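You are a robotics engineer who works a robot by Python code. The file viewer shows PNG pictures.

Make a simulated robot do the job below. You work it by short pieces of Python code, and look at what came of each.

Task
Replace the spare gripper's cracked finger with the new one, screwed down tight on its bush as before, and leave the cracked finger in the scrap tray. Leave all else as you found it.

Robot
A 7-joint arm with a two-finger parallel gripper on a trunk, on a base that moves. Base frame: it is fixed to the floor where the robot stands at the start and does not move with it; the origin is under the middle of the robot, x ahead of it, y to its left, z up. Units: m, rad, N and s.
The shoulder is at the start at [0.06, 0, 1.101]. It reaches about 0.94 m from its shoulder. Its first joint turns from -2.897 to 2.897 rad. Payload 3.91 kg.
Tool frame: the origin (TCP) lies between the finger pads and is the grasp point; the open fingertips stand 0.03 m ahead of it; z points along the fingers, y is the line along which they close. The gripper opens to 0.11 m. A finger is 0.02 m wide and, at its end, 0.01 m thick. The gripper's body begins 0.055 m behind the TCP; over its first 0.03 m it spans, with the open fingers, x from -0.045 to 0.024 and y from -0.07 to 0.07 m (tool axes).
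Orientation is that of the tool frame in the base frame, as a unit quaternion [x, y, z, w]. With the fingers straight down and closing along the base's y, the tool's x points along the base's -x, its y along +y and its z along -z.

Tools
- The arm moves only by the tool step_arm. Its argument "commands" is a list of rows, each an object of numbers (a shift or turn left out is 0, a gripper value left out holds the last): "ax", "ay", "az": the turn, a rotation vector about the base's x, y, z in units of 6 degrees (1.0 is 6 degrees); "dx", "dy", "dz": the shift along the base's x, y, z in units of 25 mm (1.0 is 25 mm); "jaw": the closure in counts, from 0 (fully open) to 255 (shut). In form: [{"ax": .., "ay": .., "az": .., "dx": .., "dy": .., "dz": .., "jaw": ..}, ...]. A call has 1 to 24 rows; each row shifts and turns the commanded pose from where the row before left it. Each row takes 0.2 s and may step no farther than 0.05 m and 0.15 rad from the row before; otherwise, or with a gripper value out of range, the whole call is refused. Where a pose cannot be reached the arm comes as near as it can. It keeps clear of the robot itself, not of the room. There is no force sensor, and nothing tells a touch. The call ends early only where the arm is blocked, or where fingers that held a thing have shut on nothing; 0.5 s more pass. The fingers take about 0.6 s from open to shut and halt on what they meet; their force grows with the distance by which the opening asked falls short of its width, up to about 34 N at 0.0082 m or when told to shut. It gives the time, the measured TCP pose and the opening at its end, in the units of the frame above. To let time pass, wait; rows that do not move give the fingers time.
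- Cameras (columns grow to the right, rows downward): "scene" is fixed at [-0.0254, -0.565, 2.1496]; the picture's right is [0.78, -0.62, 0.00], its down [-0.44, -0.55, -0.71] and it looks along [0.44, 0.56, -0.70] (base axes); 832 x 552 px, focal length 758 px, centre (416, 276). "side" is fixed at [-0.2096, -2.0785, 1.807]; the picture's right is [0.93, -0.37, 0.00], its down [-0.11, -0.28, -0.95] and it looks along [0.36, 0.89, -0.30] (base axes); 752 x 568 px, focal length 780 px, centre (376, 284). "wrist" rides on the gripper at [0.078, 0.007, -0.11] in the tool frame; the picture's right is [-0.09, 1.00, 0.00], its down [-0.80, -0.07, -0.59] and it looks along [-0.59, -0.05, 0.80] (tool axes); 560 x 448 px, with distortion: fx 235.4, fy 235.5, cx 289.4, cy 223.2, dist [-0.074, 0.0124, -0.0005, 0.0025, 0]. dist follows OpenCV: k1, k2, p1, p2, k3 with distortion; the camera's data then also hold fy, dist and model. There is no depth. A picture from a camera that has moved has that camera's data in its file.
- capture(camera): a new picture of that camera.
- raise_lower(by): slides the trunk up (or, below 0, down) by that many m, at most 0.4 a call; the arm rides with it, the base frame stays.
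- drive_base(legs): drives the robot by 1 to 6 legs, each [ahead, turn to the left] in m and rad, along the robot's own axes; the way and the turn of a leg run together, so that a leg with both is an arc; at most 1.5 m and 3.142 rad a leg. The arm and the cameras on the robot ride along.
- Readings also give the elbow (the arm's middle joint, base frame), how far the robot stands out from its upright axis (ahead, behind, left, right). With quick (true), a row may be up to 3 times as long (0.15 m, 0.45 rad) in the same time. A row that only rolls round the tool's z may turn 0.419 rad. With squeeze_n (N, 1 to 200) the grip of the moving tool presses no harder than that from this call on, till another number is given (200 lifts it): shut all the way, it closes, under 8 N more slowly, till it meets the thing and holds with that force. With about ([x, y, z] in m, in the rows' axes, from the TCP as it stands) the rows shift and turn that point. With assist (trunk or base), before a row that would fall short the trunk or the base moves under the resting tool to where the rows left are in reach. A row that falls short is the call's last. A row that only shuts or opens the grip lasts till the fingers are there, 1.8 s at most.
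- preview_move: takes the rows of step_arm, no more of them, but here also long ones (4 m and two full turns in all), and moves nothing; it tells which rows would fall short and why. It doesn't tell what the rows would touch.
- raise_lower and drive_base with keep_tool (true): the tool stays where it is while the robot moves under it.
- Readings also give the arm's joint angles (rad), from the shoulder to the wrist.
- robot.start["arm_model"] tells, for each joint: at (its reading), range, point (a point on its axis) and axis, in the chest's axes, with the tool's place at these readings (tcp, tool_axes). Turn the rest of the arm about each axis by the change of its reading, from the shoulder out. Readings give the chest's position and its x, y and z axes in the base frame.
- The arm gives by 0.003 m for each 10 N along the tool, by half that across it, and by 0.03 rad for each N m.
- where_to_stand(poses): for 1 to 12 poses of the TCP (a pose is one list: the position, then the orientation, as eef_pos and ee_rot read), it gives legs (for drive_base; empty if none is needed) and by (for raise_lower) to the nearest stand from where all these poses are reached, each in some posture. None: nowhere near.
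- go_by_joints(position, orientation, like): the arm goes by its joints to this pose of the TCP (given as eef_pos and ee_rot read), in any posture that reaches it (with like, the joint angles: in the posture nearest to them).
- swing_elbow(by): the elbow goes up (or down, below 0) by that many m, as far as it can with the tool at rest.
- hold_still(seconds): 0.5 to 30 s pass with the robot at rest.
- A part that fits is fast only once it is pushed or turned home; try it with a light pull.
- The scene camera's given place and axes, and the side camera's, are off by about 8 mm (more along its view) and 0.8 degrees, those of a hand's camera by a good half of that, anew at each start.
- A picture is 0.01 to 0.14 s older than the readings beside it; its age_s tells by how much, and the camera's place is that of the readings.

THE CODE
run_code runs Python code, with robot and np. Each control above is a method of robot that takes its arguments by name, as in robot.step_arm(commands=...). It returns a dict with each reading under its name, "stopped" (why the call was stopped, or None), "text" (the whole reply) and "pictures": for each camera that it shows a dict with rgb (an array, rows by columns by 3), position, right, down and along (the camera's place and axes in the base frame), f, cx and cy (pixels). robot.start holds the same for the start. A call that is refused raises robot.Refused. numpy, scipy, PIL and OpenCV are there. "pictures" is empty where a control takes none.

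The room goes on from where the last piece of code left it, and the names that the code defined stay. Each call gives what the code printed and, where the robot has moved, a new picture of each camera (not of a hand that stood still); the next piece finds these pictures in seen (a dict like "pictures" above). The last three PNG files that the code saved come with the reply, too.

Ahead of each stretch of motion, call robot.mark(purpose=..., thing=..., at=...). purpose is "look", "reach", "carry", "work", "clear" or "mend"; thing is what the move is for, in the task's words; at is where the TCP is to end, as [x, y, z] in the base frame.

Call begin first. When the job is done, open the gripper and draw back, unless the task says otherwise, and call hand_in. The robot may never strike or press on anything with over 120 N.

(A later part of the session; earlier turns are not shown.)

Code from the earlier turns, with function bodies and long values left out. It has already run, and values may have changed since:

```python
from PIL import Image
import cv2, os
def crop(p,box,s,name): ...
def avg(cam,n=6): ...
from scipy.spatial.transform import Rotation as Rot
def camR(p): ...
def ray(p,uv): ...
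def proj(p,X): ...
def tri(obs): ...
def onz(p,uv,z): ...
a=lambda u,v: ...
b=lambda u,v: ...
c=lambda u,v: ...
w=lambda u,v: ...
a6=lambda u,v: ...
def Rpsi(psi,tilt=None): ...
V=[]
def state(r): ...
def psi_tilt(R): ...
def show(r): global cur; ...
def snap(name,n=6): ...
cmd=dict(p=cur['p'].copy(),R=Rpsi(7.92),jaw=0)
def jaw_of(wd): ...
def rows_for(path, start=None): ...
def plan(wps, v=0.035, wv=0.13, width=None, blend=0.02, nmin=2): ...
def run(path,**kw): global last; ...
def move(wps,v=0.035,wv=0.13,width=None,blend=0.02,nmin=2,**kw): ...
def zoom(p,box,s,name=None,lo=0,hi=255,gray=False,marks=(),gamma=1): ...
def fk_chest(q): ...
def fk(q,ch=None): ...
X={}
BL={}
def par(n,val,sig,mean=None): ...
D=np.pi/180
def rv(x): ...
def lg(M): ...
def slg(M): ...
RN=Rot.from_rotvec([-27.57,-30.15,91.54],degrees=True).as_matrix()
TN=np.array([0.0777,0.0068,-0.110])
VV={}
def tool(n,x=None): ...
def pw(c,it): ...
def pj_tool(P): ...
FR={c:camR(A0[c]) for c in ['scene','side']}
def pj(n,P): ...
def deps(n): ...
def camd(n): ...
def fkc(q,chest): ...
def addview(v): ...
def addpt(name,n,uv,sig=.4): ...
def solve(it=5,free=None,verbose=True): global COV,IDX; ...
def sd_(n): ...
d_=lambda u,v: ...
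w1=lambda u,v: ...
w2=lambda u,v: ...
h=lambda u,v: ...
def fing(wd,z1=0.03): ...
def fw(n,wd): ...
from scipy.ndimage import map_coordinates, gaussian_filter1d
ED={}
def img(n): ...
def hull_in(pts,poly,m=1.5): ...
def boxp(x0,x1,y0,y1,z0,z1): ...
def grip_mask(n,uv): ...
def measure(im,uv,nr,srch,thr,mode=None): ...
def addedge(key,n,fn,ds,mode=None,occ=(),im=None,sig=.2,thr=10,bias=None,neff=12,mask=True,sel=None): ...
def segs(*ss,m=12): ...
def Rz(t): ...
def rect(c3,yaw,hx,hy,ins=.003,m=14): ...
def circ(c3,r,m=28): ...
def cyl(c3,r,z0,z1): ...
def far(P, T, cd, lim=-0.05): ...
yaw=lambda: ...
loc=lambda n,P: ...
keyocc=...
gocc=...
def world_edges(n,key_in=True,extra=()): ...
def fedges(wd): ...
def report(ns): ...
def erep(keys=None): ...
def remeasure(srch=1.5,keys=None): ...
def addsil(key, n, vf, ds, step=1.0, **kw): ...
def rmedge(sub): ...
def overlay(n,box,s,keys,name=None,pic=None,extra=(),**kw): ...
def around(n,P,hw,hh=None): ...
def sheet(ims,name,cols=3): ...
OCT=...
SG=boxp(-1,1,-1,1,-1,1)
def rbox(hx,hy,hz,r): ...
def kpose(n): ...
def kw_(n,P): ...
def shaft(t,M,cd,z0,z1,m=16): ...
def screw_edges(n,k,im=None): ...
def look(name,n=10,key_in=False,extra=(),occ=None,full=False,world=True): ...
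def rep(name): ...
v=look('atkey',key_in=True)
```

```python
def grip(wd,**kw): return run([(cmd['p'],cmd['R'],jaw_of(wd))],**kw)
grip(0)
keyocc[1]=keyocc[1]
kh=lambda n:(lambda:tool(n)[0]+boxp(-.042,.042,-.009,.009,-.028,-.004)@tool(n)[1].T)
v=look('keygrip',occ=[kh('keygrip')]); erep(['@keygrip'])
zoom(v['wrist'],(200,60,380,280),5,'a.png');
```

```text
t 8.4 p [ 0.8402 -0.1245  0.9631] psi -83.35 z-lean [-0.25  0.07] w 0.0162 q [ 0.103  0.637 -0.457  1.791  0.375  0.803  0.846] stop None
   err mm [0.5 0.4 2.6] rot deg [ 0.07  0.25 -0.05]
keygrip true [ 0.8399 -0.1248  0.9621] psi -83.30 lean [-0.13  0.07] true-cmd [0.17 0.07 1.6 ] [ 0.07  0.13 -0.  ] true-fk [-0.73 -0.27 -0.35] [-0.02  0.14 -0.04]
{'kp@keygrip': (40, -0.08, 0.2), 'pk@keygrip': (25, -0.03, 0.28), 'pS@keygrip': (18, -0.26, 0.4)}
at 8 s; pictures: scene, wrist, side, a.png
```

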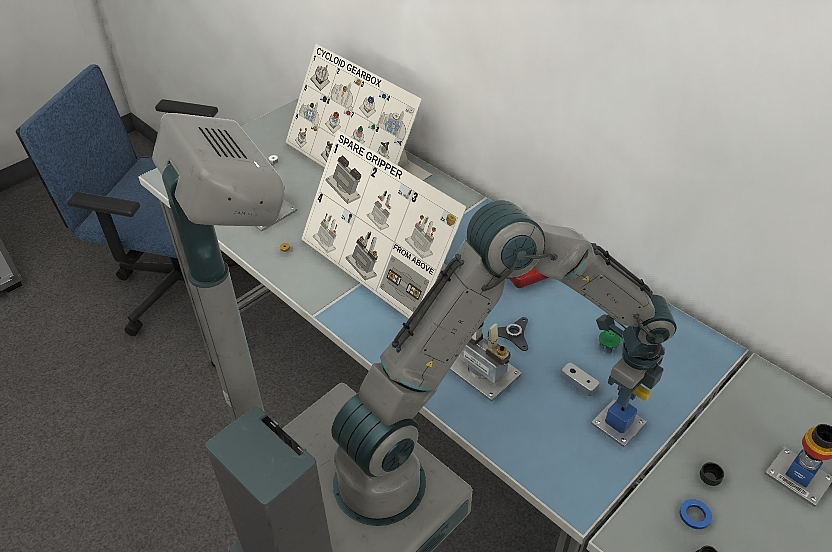

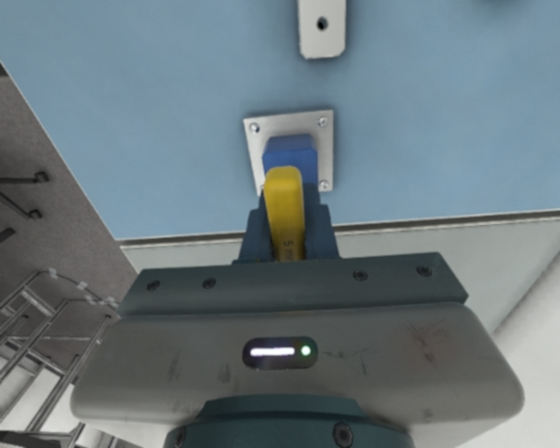

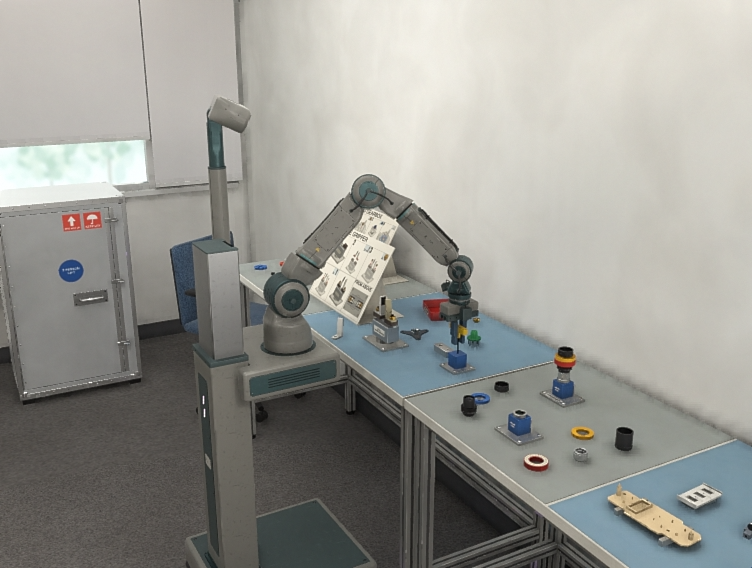

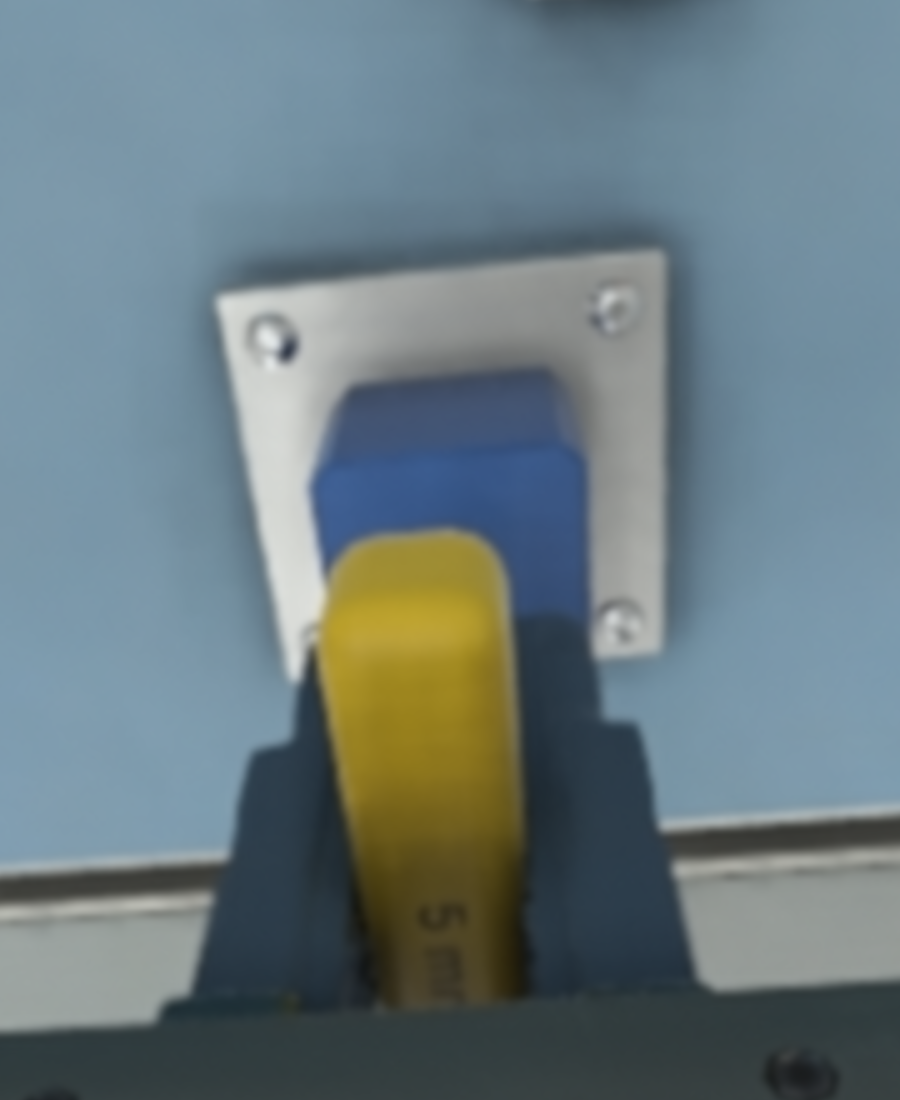

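```python
def topview(n,c3,half,res,pic=None,ang=None):
    ang=yaw() if ang is None else ang; g=np.arange(-half,half+1e-9,res); U,W=np.meshgrid(g,-g)
    P=np.c_[U.ravel(),W.ravel(),0*U.ravel()]@Rz(ang).T+c3; uv=(pj(n,P)-.5).astype(np.float32).reshape(len(g),len(g),2)
    return cv2.remap(img(n) if pic is None else pic,uv[...,0],uv[...,1],cv2.INTER_LANCZOS4)
for r_ in(.0025,.003,.0033,.0036):
    P,_=circ([*X['scr'],.9595],r_,120); uv=pj('way1',P)-.5; s=map_coordinates(img('way1').mean(2),[uv[:,1],uv[:,0]],order=3); F=np.fft.fft(s)/60
    print(r_,np.abs(F[1:9]).round(2),'dark at',(np.degrees(-np.angle(-F[6]))/6)%60)
KEYCMD=dict(cmd)
robot.mark(purpose='carry',thing='hex key to the screw of the cracked finger',at=[0.7227,0.1068,1.06])
move([([0.8397,-0.1249,1.025],Rpsi(-83.3),0.022),([0.81,-0.066,1.08],Rpsi(-100)),([0.7222,0.1070,1.08],Rpsi(-143.3))])
v=look('k_above',occ=[kh('k_above'),lambda:cyl(X['scr'],.005,.965,1.05)]); erep(['@k_above'])
zoom(v['wrist'],(220,80,360,220),7,'a.png');
sheet([zoom(v[n],around(n,[*X['scr'],1.01],hw*.6,hw),450/hw) for n,hw in[('scene',45),('side',37.5)]],'b.png')
```

```text
0.0025 [1.63 3.07 0.68 0.41 0.96 0.3  0.37 0.13] dark at 31.293222
0.003 [1.83 2.8  0.77 0.22 1.07 0.31 0.34 0.14] dark at 32.598534
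0.0033 [2.97 1.97 0.43 0.04 0.88 0.28 0.23 0.17] dark at 35.430077
0.0036 [3.65 1.17 0.19 0.2  0.55 0.25 0.22 0.15] dark at 42.224865
t 11.5 p [0.7235 0.108  1.0803] psi -143.38 z-lean [0. 0.] w 0.0162 q [-0.684  0.141 -0.66   2.126  0.11   0.906  2.604] stop None
   err mm [1.3 1.  0.3] rot deg [ 0.    0.   -0.08]
k_above true [0.7233 0.1079 1.081 ] psi -143.47 lean [-0.03 -0.04] true-cmd [1.09 0.85 0.97] [-0.04  0.03 -0.17] true-fk [-0.65  0.38 -0.14] [ 0.06  0.28 -0.02]
{'kp@k_above': (46, -0.03, 0.22), 'gp@k_above': (33, 0.03, 0.12), 'pk@k_above': (56, 0.09, 0.19), 'pB@k_above': (28, -0.1, 0.12), 'pS@k_above': (28, -0.08, 0.25), 'ringo@k_above': (8, 0.33, 0.3), 'ringi@k_above': (4, -0.18, 0.04)}
at 11 s; pictures: scene, wrist, side, a.png, b.png
```

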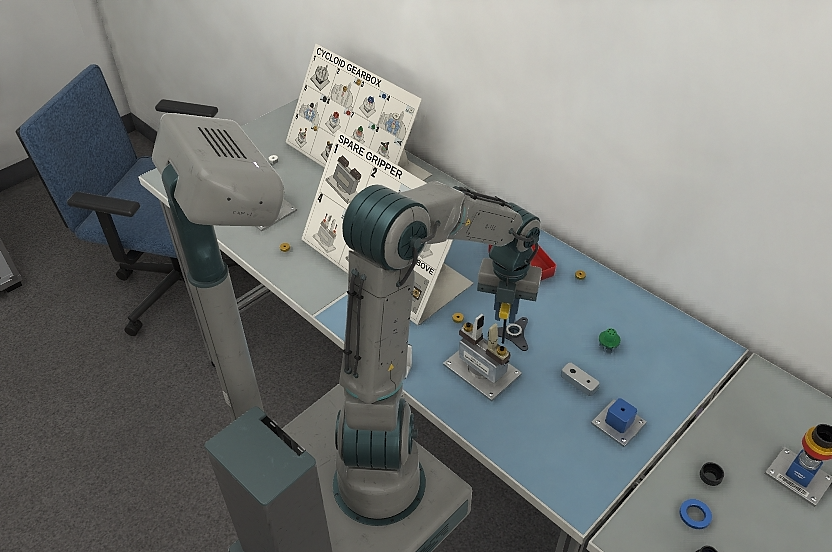

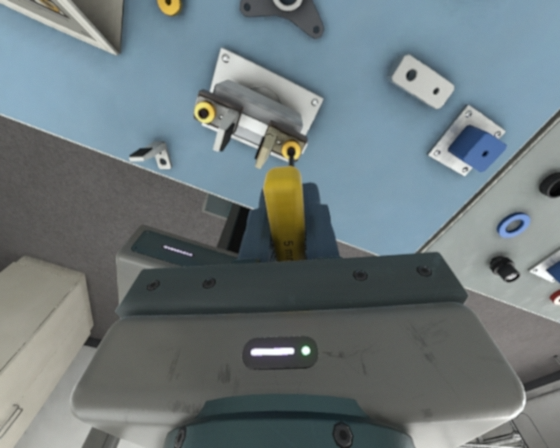

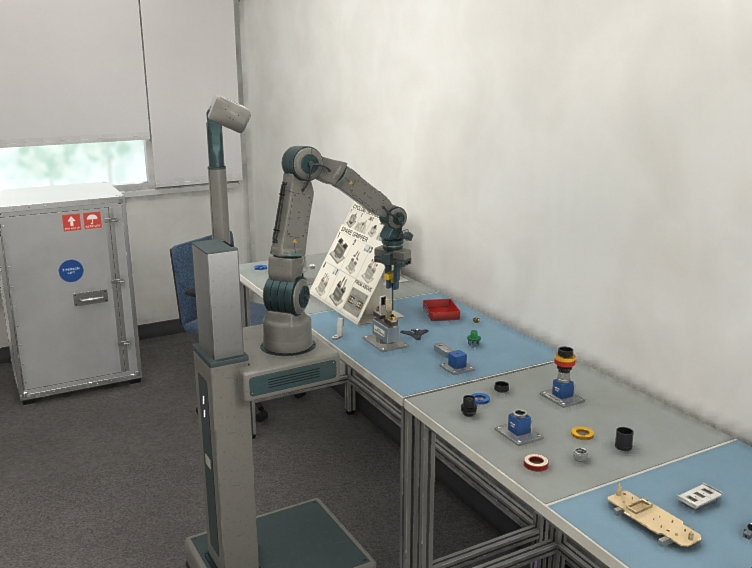

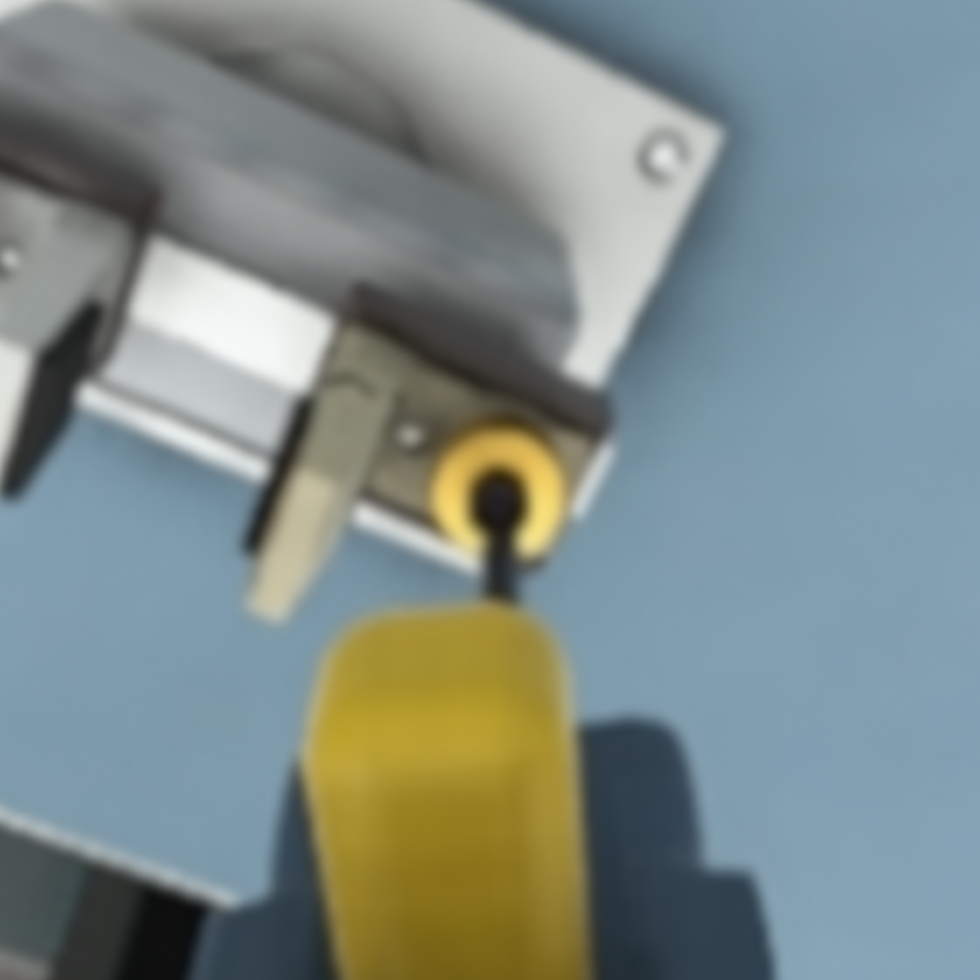

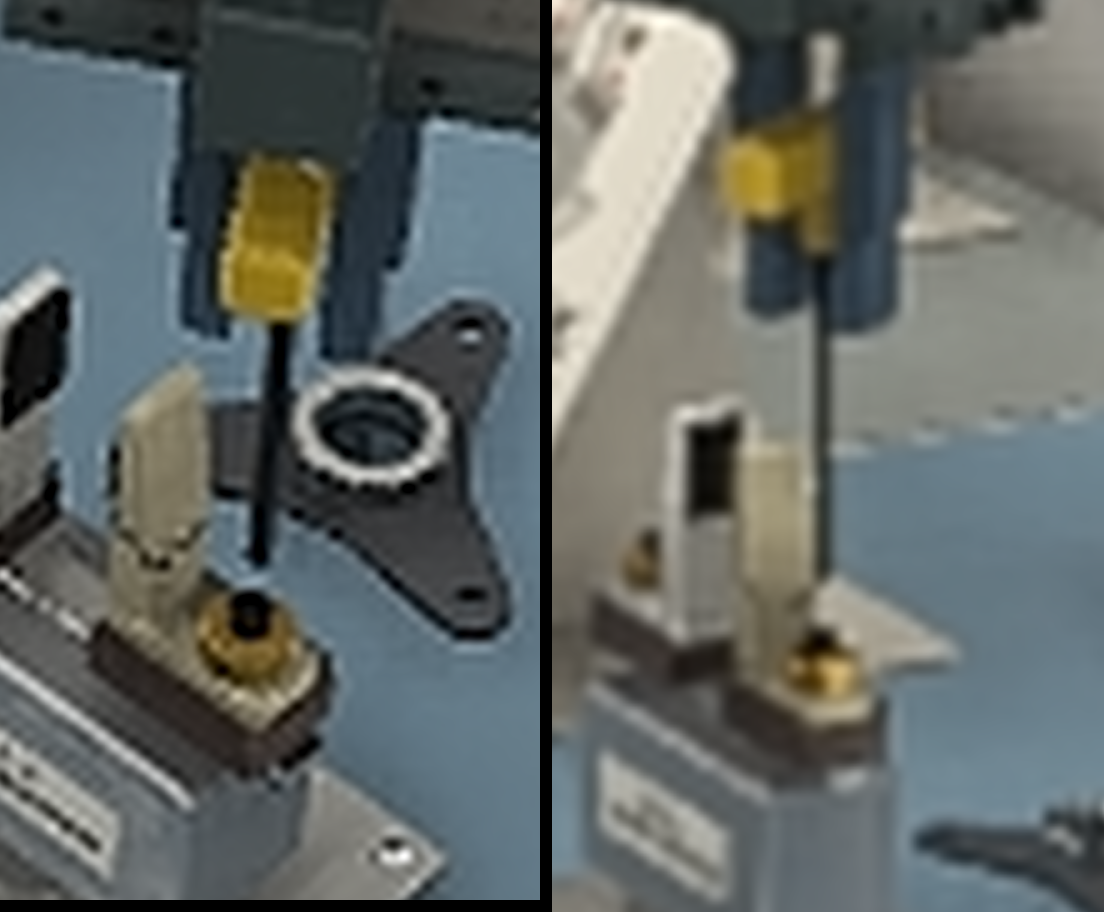

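```python
KM=np.array([[0,1,0],[1,0,0],[0,0,-1.]])
par('kh1',[0,0,-.016,0,0,0],[.002,.0005,.002,.01,.02,.01]); par('kL',[.122],.01)
def kin_tool(k): x=X[k]; return x[:3], rv(x[3:])@KM
def kworld(k,n): t,M=tool(n); a_,B=kin_tool(k); return t+M@a_, M@B
def ktip(k,n): t,M=kworld(k,n); return t-M[:,2]*X['kL'][0]
def key_edges(k,n,tip=True,zlo=-.116):
    v=VV[n]
    addsil(f'{k}h_{n}','tool',lambda:kin_tool(k)[0]+rbox(*X['ksh'][:4])@kin_tool(k)[1].T,[k,'ksh'],mode=[-1,-.4,1],im=img(n),bias='byt',sig=.4,neff=12,occ=[[(200,215),(380,215),(380,400),(200,400)]])
    addedge(f'{k}s_{n}','tool',lambda:shaft(*kin_tool(k),camd('tool'),-.09,-.108),[k,'ksh'],mode=[1,1,1],im=img(n),bias='bsw',sig=.2,neff=6)
    for c_ in FR:
        addedge(f'{k}s_{n}',c_,lambda c_=c_:shaft(*kworld(k,n),camd(c_),-.055,zlo,24),[k,'ksh','v_'+n],mode=[1,1,1],im=v[c_]['f32'],bias='bs'+c_,sig=.25,neff=12,thr=25)
        if tip:
            def tp(c_=c_):
                t,M=kworld(k,n); e=t-M[:,2]*X['kL'][0]; dv=e-camd(c_)['position']; s=np.cross(M[:,2],dv); s/=np.linalg.norm(s); hd=np.r_[dv[:2],0]/np.linalg.norm(dv[:2]); e=e-hd*.0022; return segs((e+s*.001,e-s*.001),m=3)
            addedge(f'{k}t_{n}',c_,tp,[k,'kL','v_'+n],mode=[1,1,1],im=v[c_]['f32'],sig=.4,neff=1)
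key_edges('kh1','k_above'); 
screw_edges('k_above','scr'); screw_edges('k_above','scl')
VV['k_above']['occ']=[kh('k_above'),lambda:cyl(X['scr'],.003,.972,1.05)]
for s_ in (2.5,1.5,1.2): remeasure(s_); solve(2)
report(['he','yaw','kp','gp','pk','kh1','kL','ksh','scr','scl','bsh']); erep(['k_above']); rep('k_above')
print('tip',ktip('kh1','k_above'),'tip in tool',kin_tool('kh1')[0]-kin_tool('kh1')[1][:,2]*X['kL'][0])
v=VV['k_above']
sheet([overlay(n,around(n,[*X['scr'],1.0],hw*.5,hw),450/hw,['_k_above'],pic=v[n]) for n,hw in[('scene',30),('side',30)]]+[overlay('k_above',around('k_above',[*X['scr'],.96],15,30),15,['scr'],extra=[pj('k_above',[ktip('kh1','k_above'),kworld('kh1','k_above')[0]])])],'b.png')
```

```text
cost 472.3 N 1089
cost 436.2 N 1083
cost 417.0 N 1081
he [ 5.46  1.29 -3.3   7.37 -1.47  3.3 ] [0.21 0.16 0.39 1.   1.48 0.83]
yaw [117.55] [1.14]
kp [ 840.56 -125.18  855.06   39.86   39.97] [0.26 0.33 0.59 0.11 0.14]
gp [717.34 152.26 855.2   49.74  69.76] [0.29 0.31 0.62 0.12 0.15]
pk [856.29  -2.48 868.74  15.94  39.86  19.98   6.66   3.85] [0.25 0.26 0.55 0.07 0.09 0.06 0.12 0.09]
kh1 [ -0.12   0.08 -16.8   -8.03  -7.8   -2.63] [0.6  0.22 1.31 2.37 7.87 6.95]
kL [121.75] [1.63]
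ksh [ 8.49 39.98 10.51  5.57  2.51] [0.11 0.19 0.27 0.3  0.15]
scr [722.81 106.64] [0.24 0.24]
scl [712.1 198.1] [0.29 0.31]
bsh [955.77   9.63   2.44   4.9    5.29] [0.56 0.15 0.5  0.12 0.36]
{'kp@k_above': (46, -0.01, 0.17), 'gp@k_above': (32, 0.02, 0.11), 'pk@k_above': (56, 0.07, 0.19), 'pB@k_above': (28, -0.06, 0.09), 'pS@k_above': (28, -0.07, 0.22), 'ringo@k_above': (8, 0.08, 0.24), 'ringi@k_above': (4, -0.08, 0.06), 'kh1h_k_above@tool': (52, -0.04, 0.12), 'kh1s_k_above@tool': (15, -0.15, 0.38), 'kh1s_k_above@scene': (47, 0.0, 0.35), 'kh1t_k_above@scene': (3, 0.01, 0.08), 'kh1s_k_above@side': (48, -0.03, 0.07), 'kh1t_k_above@side': (3, -0.01, 0.08), 'headscr@k_above': (31, -0.05, 0.13), 'bushscr@k_above': (38, 0.07, 0.17), 'headscl@k_above': (54, 0.04, 0.09), 'bushscl@k_above': (67, -0.07, 0.24)}
k_above true [0.7232 0.1077 1.0811] psi -143.45 lean [ 0.01 -0.01] true-cmd [1.04 0.67 1.09] [-0.01 -0.01 -0.15] true-fk [-0.02  0.05 -0.07] [0.01 0.02 0.02]
tip [0.723  0.1062 0.9762] tip in tool [-0.0011  0.0011  0.1049]
at 11 s; pictures: b.png
```

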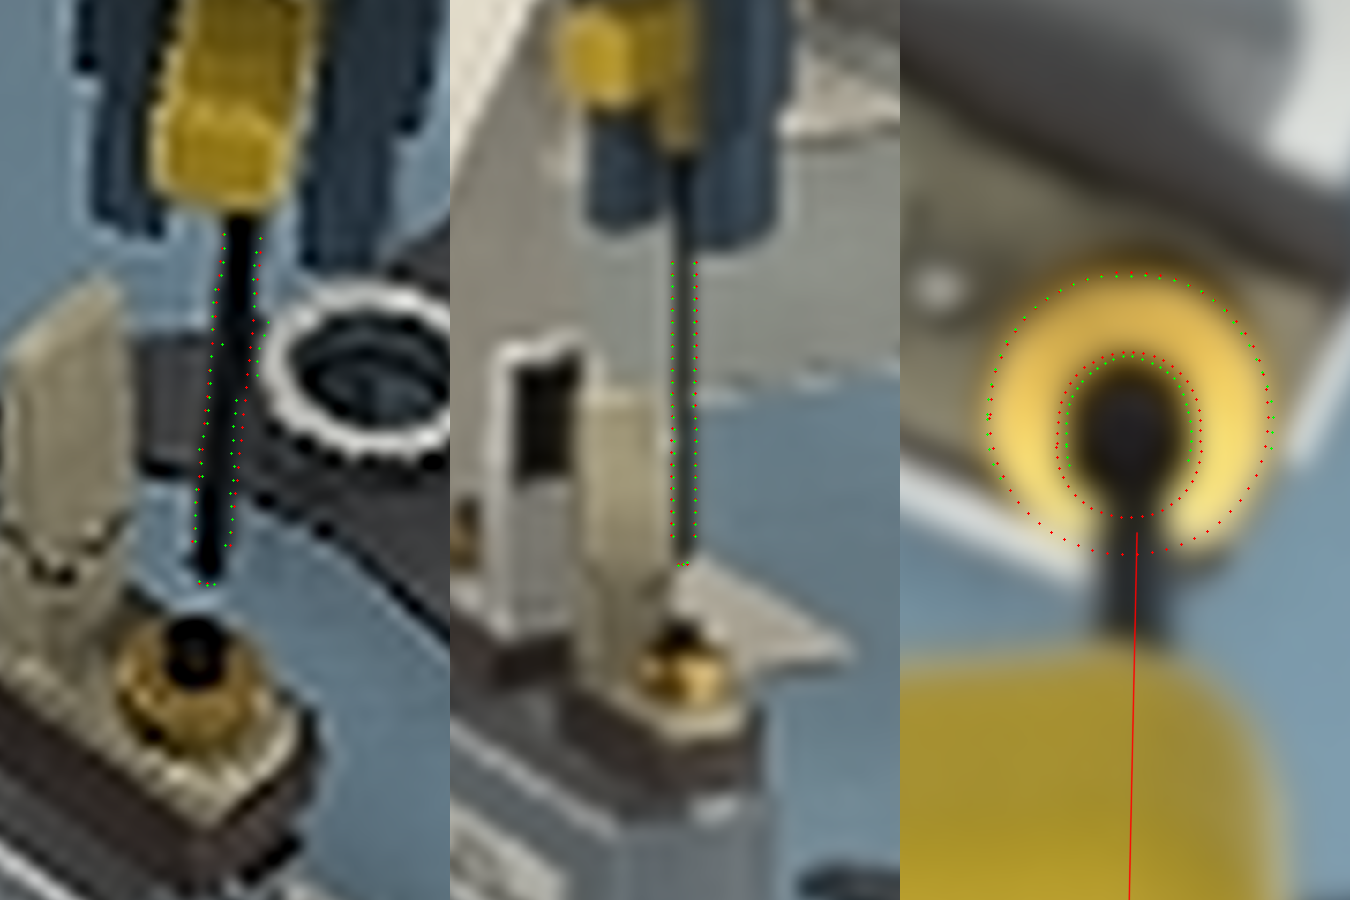

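```python
def rel(d,dpsi=0,**kw): return move([(cmd['p']+np.array(d)*1e-3,Rot.from_euler('z',dpsi,degrees=True)*cmd['R'])],**kw)
def klook(name,k,pics=True,n=8):
    v=look(name,n=n,occ=[kh(name),lambda:cyl(X['scr'],.003,.962,1.05)])
    print('tip',ktip(k,name).round(4),'minus screw',((ktip(k,name)[:2]-X['scr'])*1e3).round(2))
    if pics: sheet([zoom(v[c_],around(c_,[*X['scr'],.975],hw*.6,hw),360/hw) for c_,hw in[('scene',20),('side',20)]]+[zoom(v['wrist'],around(name,[*X['scr'],.96],18,30),12)],'b.png')
    return v
robot.mark(purpose='work',thing='hex key into the screw',at=[0.7230,0.1080,1.063])
rel([-.2,.4,-13.5],v=.008)
v=klook('k1','kh1')
```

```text
t 12.5 p [0.7219 0.1065 1.0669] psi -143.38 z-lean [0. 0.] w 0.0162 q [-0.674  0.168 -0.654  2.145  0.133  0.867  2.58 ] stop None
   err mm [-0.1 -0.9  0.4] rot deg [ 0.    0.   -0.08]
k1 true [0.7232 0.1078 1.0671] psi -143.35 lean [ 0.02 -0.05] true-cmd [1.21 0.4  0.63] [-0.05 -0.02 -0.05] true-fk [ 0.05 -0.28  0.13] [ 0.03 -0.03 -0.09]
tip [0.723  0.1062 0.9622] minus screw [ 0.22 -0.42]
at 12 s; pictures: scene, wrist, side, b.png
```

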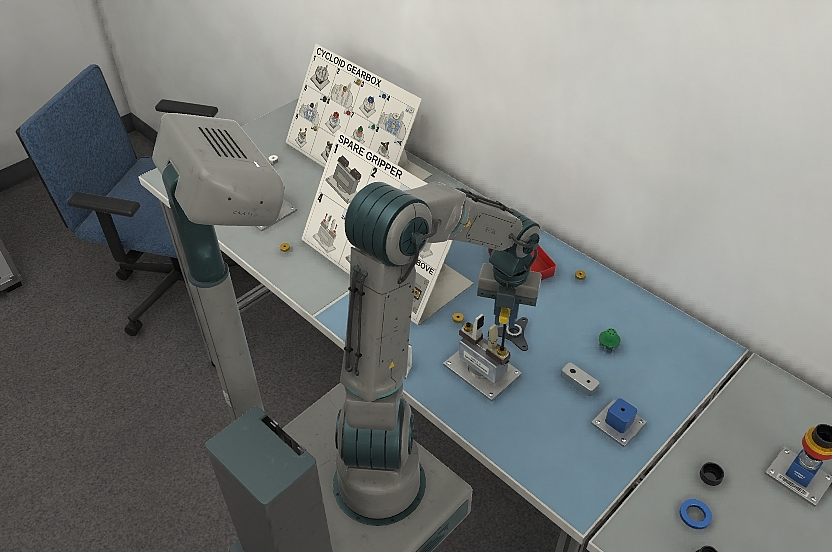

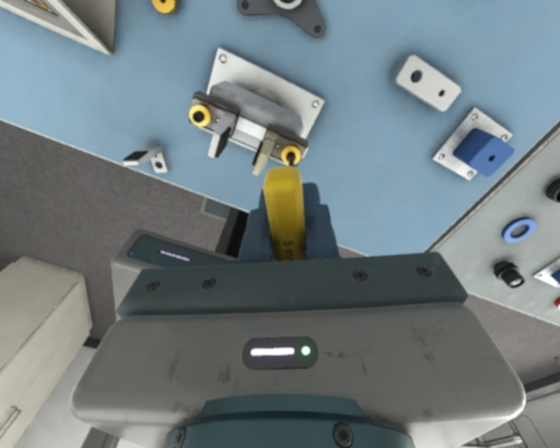

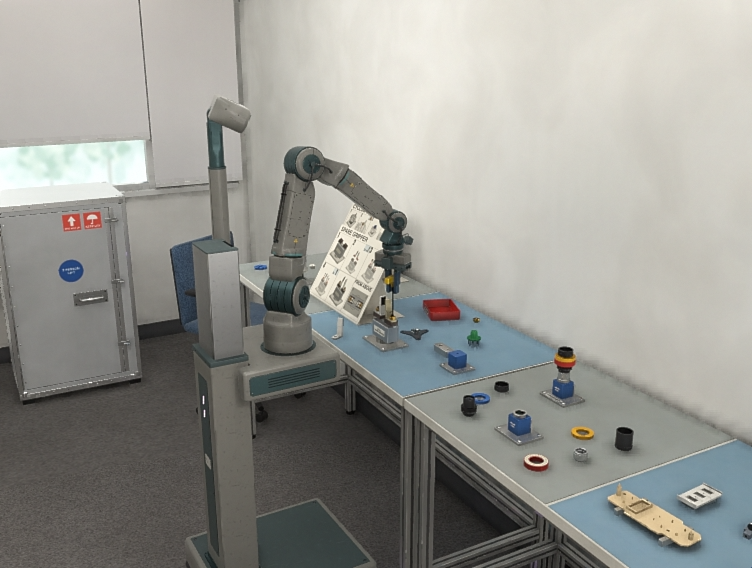

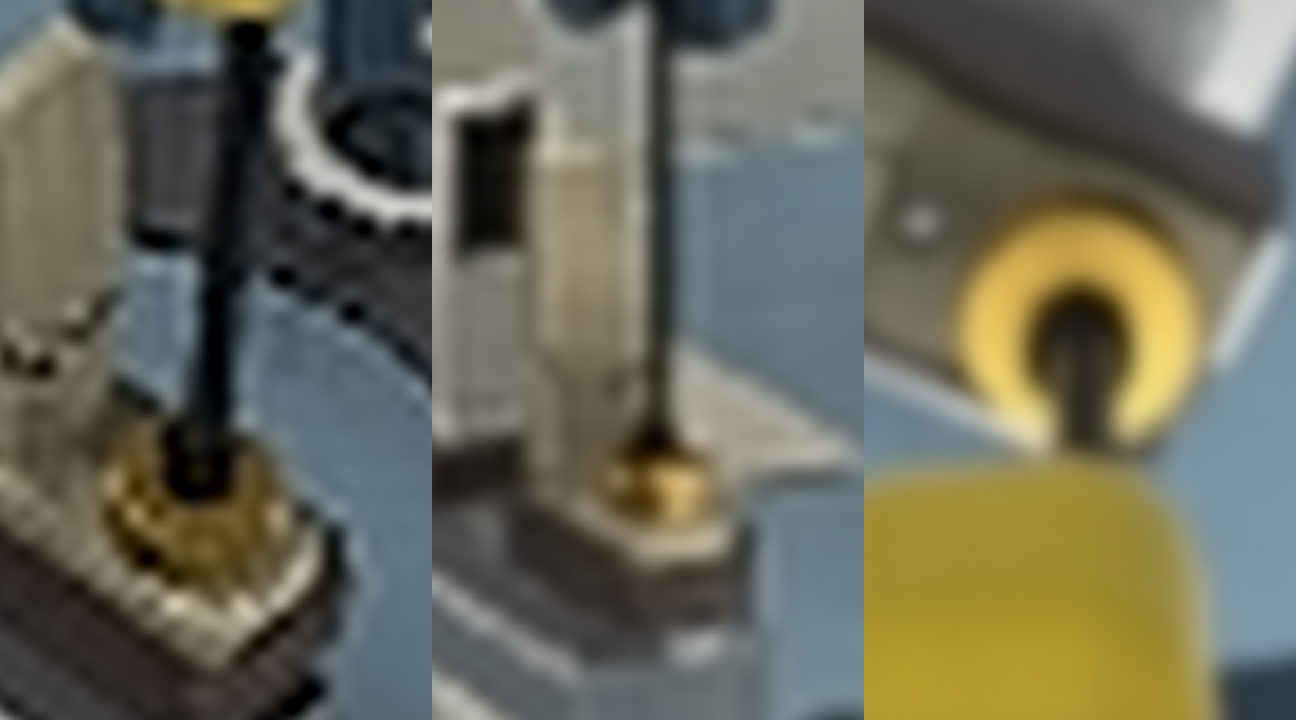

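```python
rel([-.2,.4,-5],v=.002)
v=klook('k2','kh1')
```

```text
t 13.4 p [0.722  0.1075 1.0631] psi -143.38 z-lean [0. 0.] w 0.0162 q [-0.672  0.173 -0.653  2.152  0.14   0.857  2.574] stop None
   err mm [ 0.2 -0.3  1.6] rot deg [ 0.    0.   -0.08]
k2 true [0.7228 0.1079 1.0634] psi -143.35 lean [-0.01 -0.  ] true-cmd [0.96 0.12 1.93] [-0.    0.01 -0.05] true-fk [ 0.74 -0.12 -0.06] [-0.01 -0.04 -0.08]
tip [0.7225 0.1064 0.9585] minus screw [-0.29 -0.22]
at 13 s; pictures: scene, wrist, side, b.png
```

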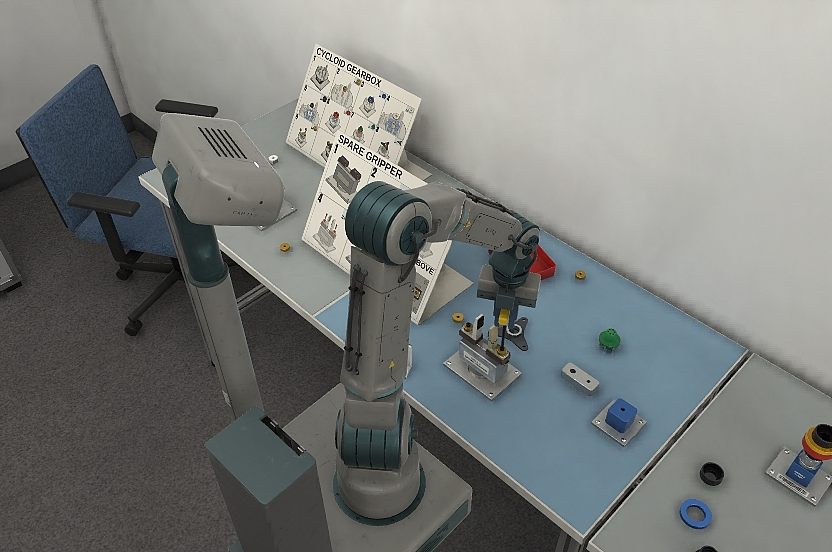

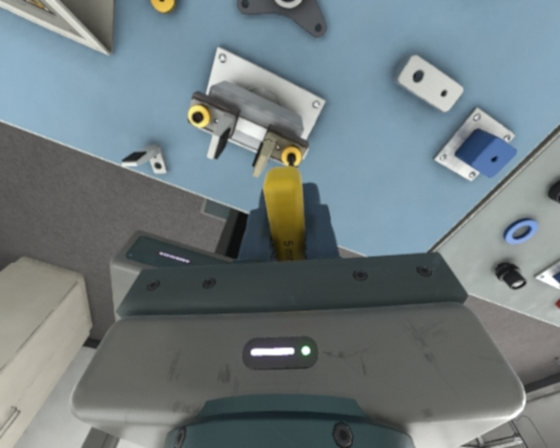

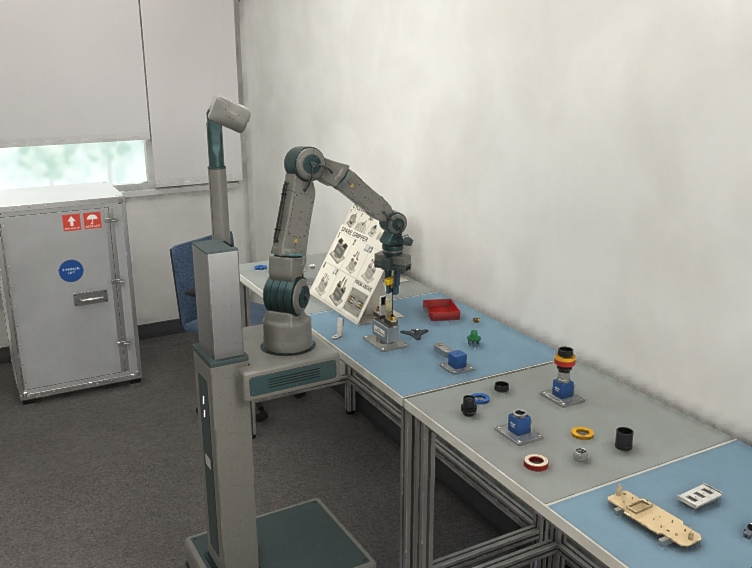

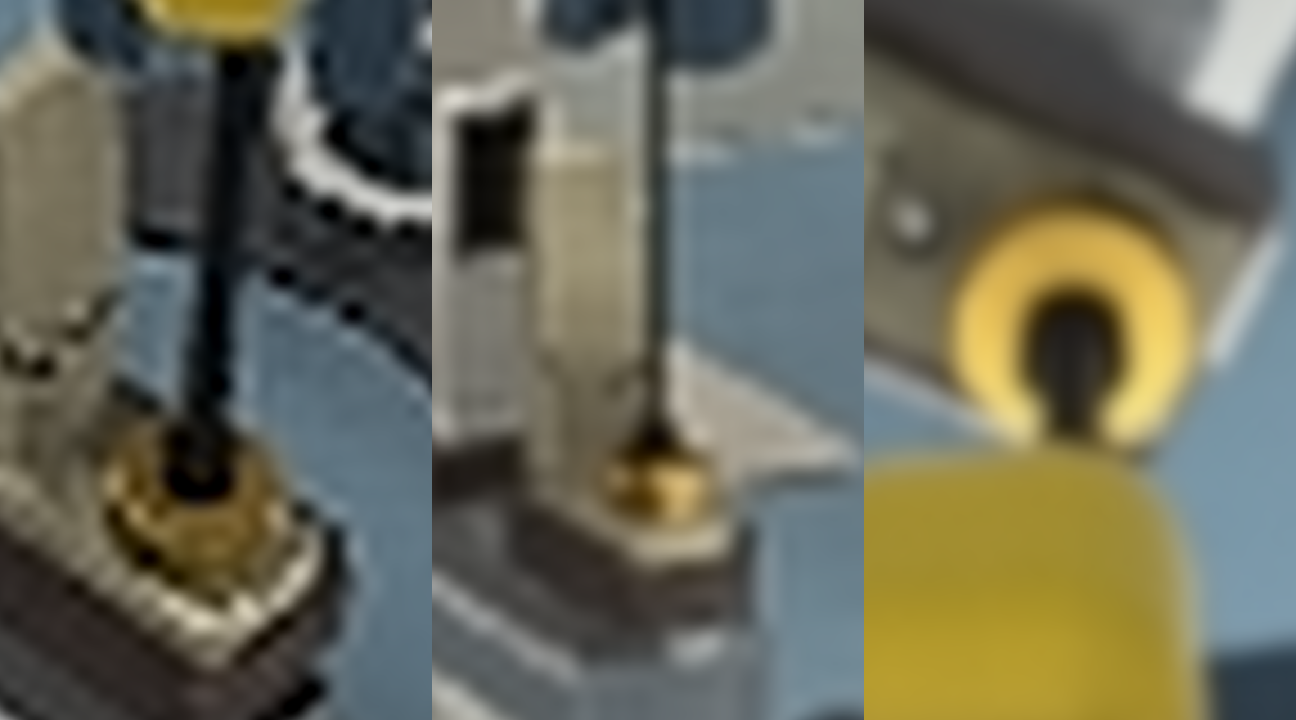

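```python
TIP=np.array([-.0008,.0008,.105])
def turn(deg,dz=0,dxy=(0,0),step=8.2,**kw):
    n=max(1,int(np.ceil(abs(deg)/step))); c0=cmd['p']+cmd['R'].apply(TIP); R0=cmd['R']; path=[]
    for i in range(1,n+1):
        R=Rot.from_euler('z',deg*i/n,degrees=True)*R0; path.append((c0+np.r_[dxy,dz]*1e-3*i/n-R.apply(TIP),R,None))
    return run(path,**kw)
turn(15,dz=-.7,step=5); v=klook('k3','kh1',False)
turn(30,step=6); v=klook('k4','kh1')
```

```text
t 14.4 p [0.7218 0.1072 1.0631] psi -128.41 z-lean [0.1  0.05] w 0.0162 q [-0.635  0.168 -0.613  2.152  0.129  0.855  2.323] stop None
   err mm [ 0.3 -0.6  2.3] rot deg [ 0.05 -0.1  -0.11]
k3 true [0.7223 0.1075 1.0636] psi -128.84 lean [0.04 0.04] true-cmd [ 0.77 -0.29  2.78] [ 0.04 -0.04 -0.54] true-fk [-0.03 -0.13  0.02] [ 0.01 -0.02 -0.5 ]
tip [0.7225 0.1061 0.9586] minus screw [-0.29 -0.56]
t 15.7 p [0.7222 0.1064 1.0647] psi -98.35 z-lean [0.01 0.16] w 0.0162 q [-0.567  0.161 -0.538  2.152  0.11   0.855  1.817] stop None
   err mm [ 1.24 -1.19  3.9 ] rot deg [ 0.16 -0.01 -0.05]
k4 true [0.7221 0.1071 1.0638] psi -98.75 lean [0.   0.05] true-cmd [ 1.18 -0.53  3.  ] [ 0.05 -0.   -0.45] true-fk [ 0.25 -0.47  0.28] [ 0.04 -0.09 -0.45]
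tip [0.723  0.1059 0.9589] minus screw [ 0.22 -0.72]
at 16 s; pictures: scene, wrist, side, b.png
```

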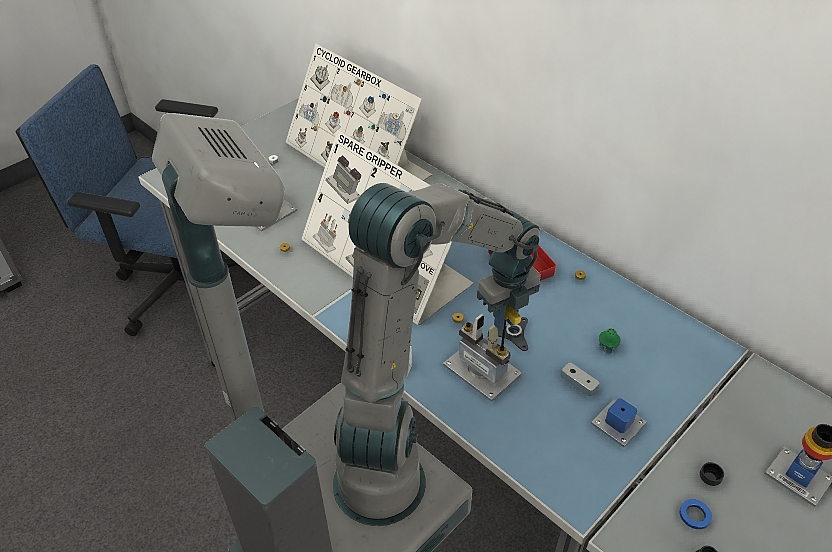

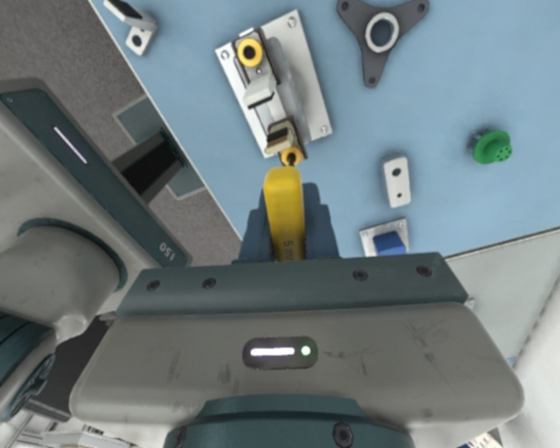

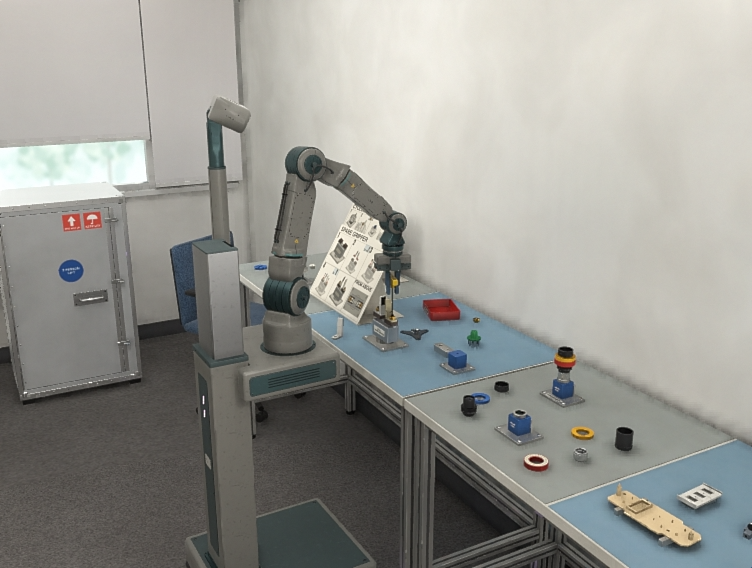

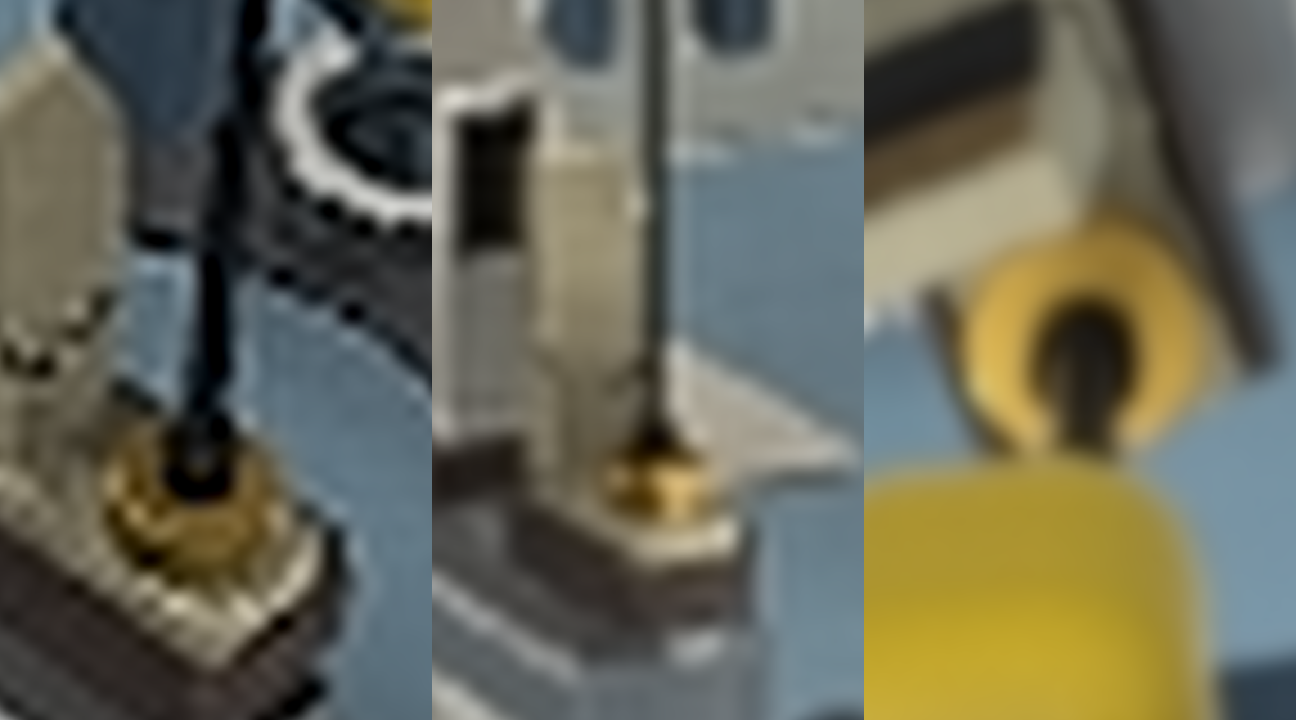

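```python
def addview(v):
    n=v['name']; VV[n]=v; v['M']=v['st']['R'].as_matrix(); v['CR']=camR(v['wrist'])
    x0=X.get('v_'+n); par('v_'+n,np.zeros(6),[.0007]*3+[.13*D,.13*D,.45*D])
    if x0 is not None: X['v_'+n]=x0
    def f():
        t,M=tool(n); no=X['nom']
        return np.r_[(t+M@(TN+no[:3])-v['wrist']['position'])/.0009, slg(M@rv(no[3:])@RN@v['CR'].T)/(np.array([.13,.13,.45])*D)]
    BL['cam_'+n]=(f,['v_'+n,'nom'],0)
    if n!='start':
        def g():
            t,M=tool(n); p,R=fkc(v['st']['q'],v['st']['chest']); return np.r_[(t-p)/np.array([.0005,.0005,.0003]),slg(M@R.T)/(np.array([.08,.08,.45])*D)]
        BL['fk_'+n]=(g,['v_'+n,'kin'],2)
for v in V: addview(v)
robot.mark(purpose='work',thing='unscrew the screw with the hex key',at=[0.7228,0.1066,1.065])
turn(135,dz=1.1); v=klook('k5','kh1',False)
turn(120,dz=.4); v=klook('k6','kh1'); print(last['text'])
```

```text
t 19.4 p [0.7228 0.1058 1.0639] psi 36.98 z-lean [0.07 0.15] w 0.0162 q [-0.293  0.141 -0.244  2.152  0.051  0.852 -0.489] stop None
   err mm [1.33 0.24 2.  ] rot deg [ 0.14 -0.07  0.28]
k5 true [0.7229 0.1055 1.064 ] psi 36.43 lean [0.02 0.22] true-cmd [ 1.4  -0.07  2.14] [ 0.22 -0.02 -0.27] true-fk [ 0.62 -1.11 -0.62] [ 0.02 -0.06 -0.58]
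tip [0.7231 0.1074 0.9591] minus screw [0.34 0.74]
t 22.9 p [0.7221 0.107  1.0652] psi 156.93 z-lean [0.16 0.2 ] w 0.0162 q [-0.148  0.141 -0.087  2.15   0.023  0.848 -2.552] stop None
   err mm [-0.59 -0.1   2.9 ] rot deg [ 0.2  -0.16  0.23]
k6 true [0.7234 0.1068 1.0645] psi 156.49 lean [0.08 0.2 ] true-cmd [ 0.71 -0.29  2.19] [ 0.2  -0.08 -0.21] true-fk [-1.11  0.15 -0.18] [-0.03  0.02 -0.38]
tip [0.7221 0.1066 0.9595] minus screw [-0.66 -0.03]
time: 22.9
eef_pos: [0.7221, 0.107, 1.0652]
ee_rot: [0.98, -0.2, 0.001, -0.002]
width: 0.0162
joint angles: [-0.148, 0.141, -0.087, 2.15, 0.023, 0.848, -2.552]
elbow: [0.4391, 0.0515, 1.4745]
joints allow a turn about the tool's z of: [6.283, -0.524]
trunk travel left (down, up): [-0.546, 0.064]
robot x, y, heading: [0.2946, 0.0189, 0.136]
stands out: [0.527, 0.25, 0.258, 0.258]
chest position: [0.2929, 0.0208, 1.1012]
chest axes: [[0.9904, 0.1382, 0.0003], [-0.1382, 0.9904, -0.0002], [-0.0003, 0.0002, 1.0]]
at 23 s; pictures: scene, wrist, side, b.png
```

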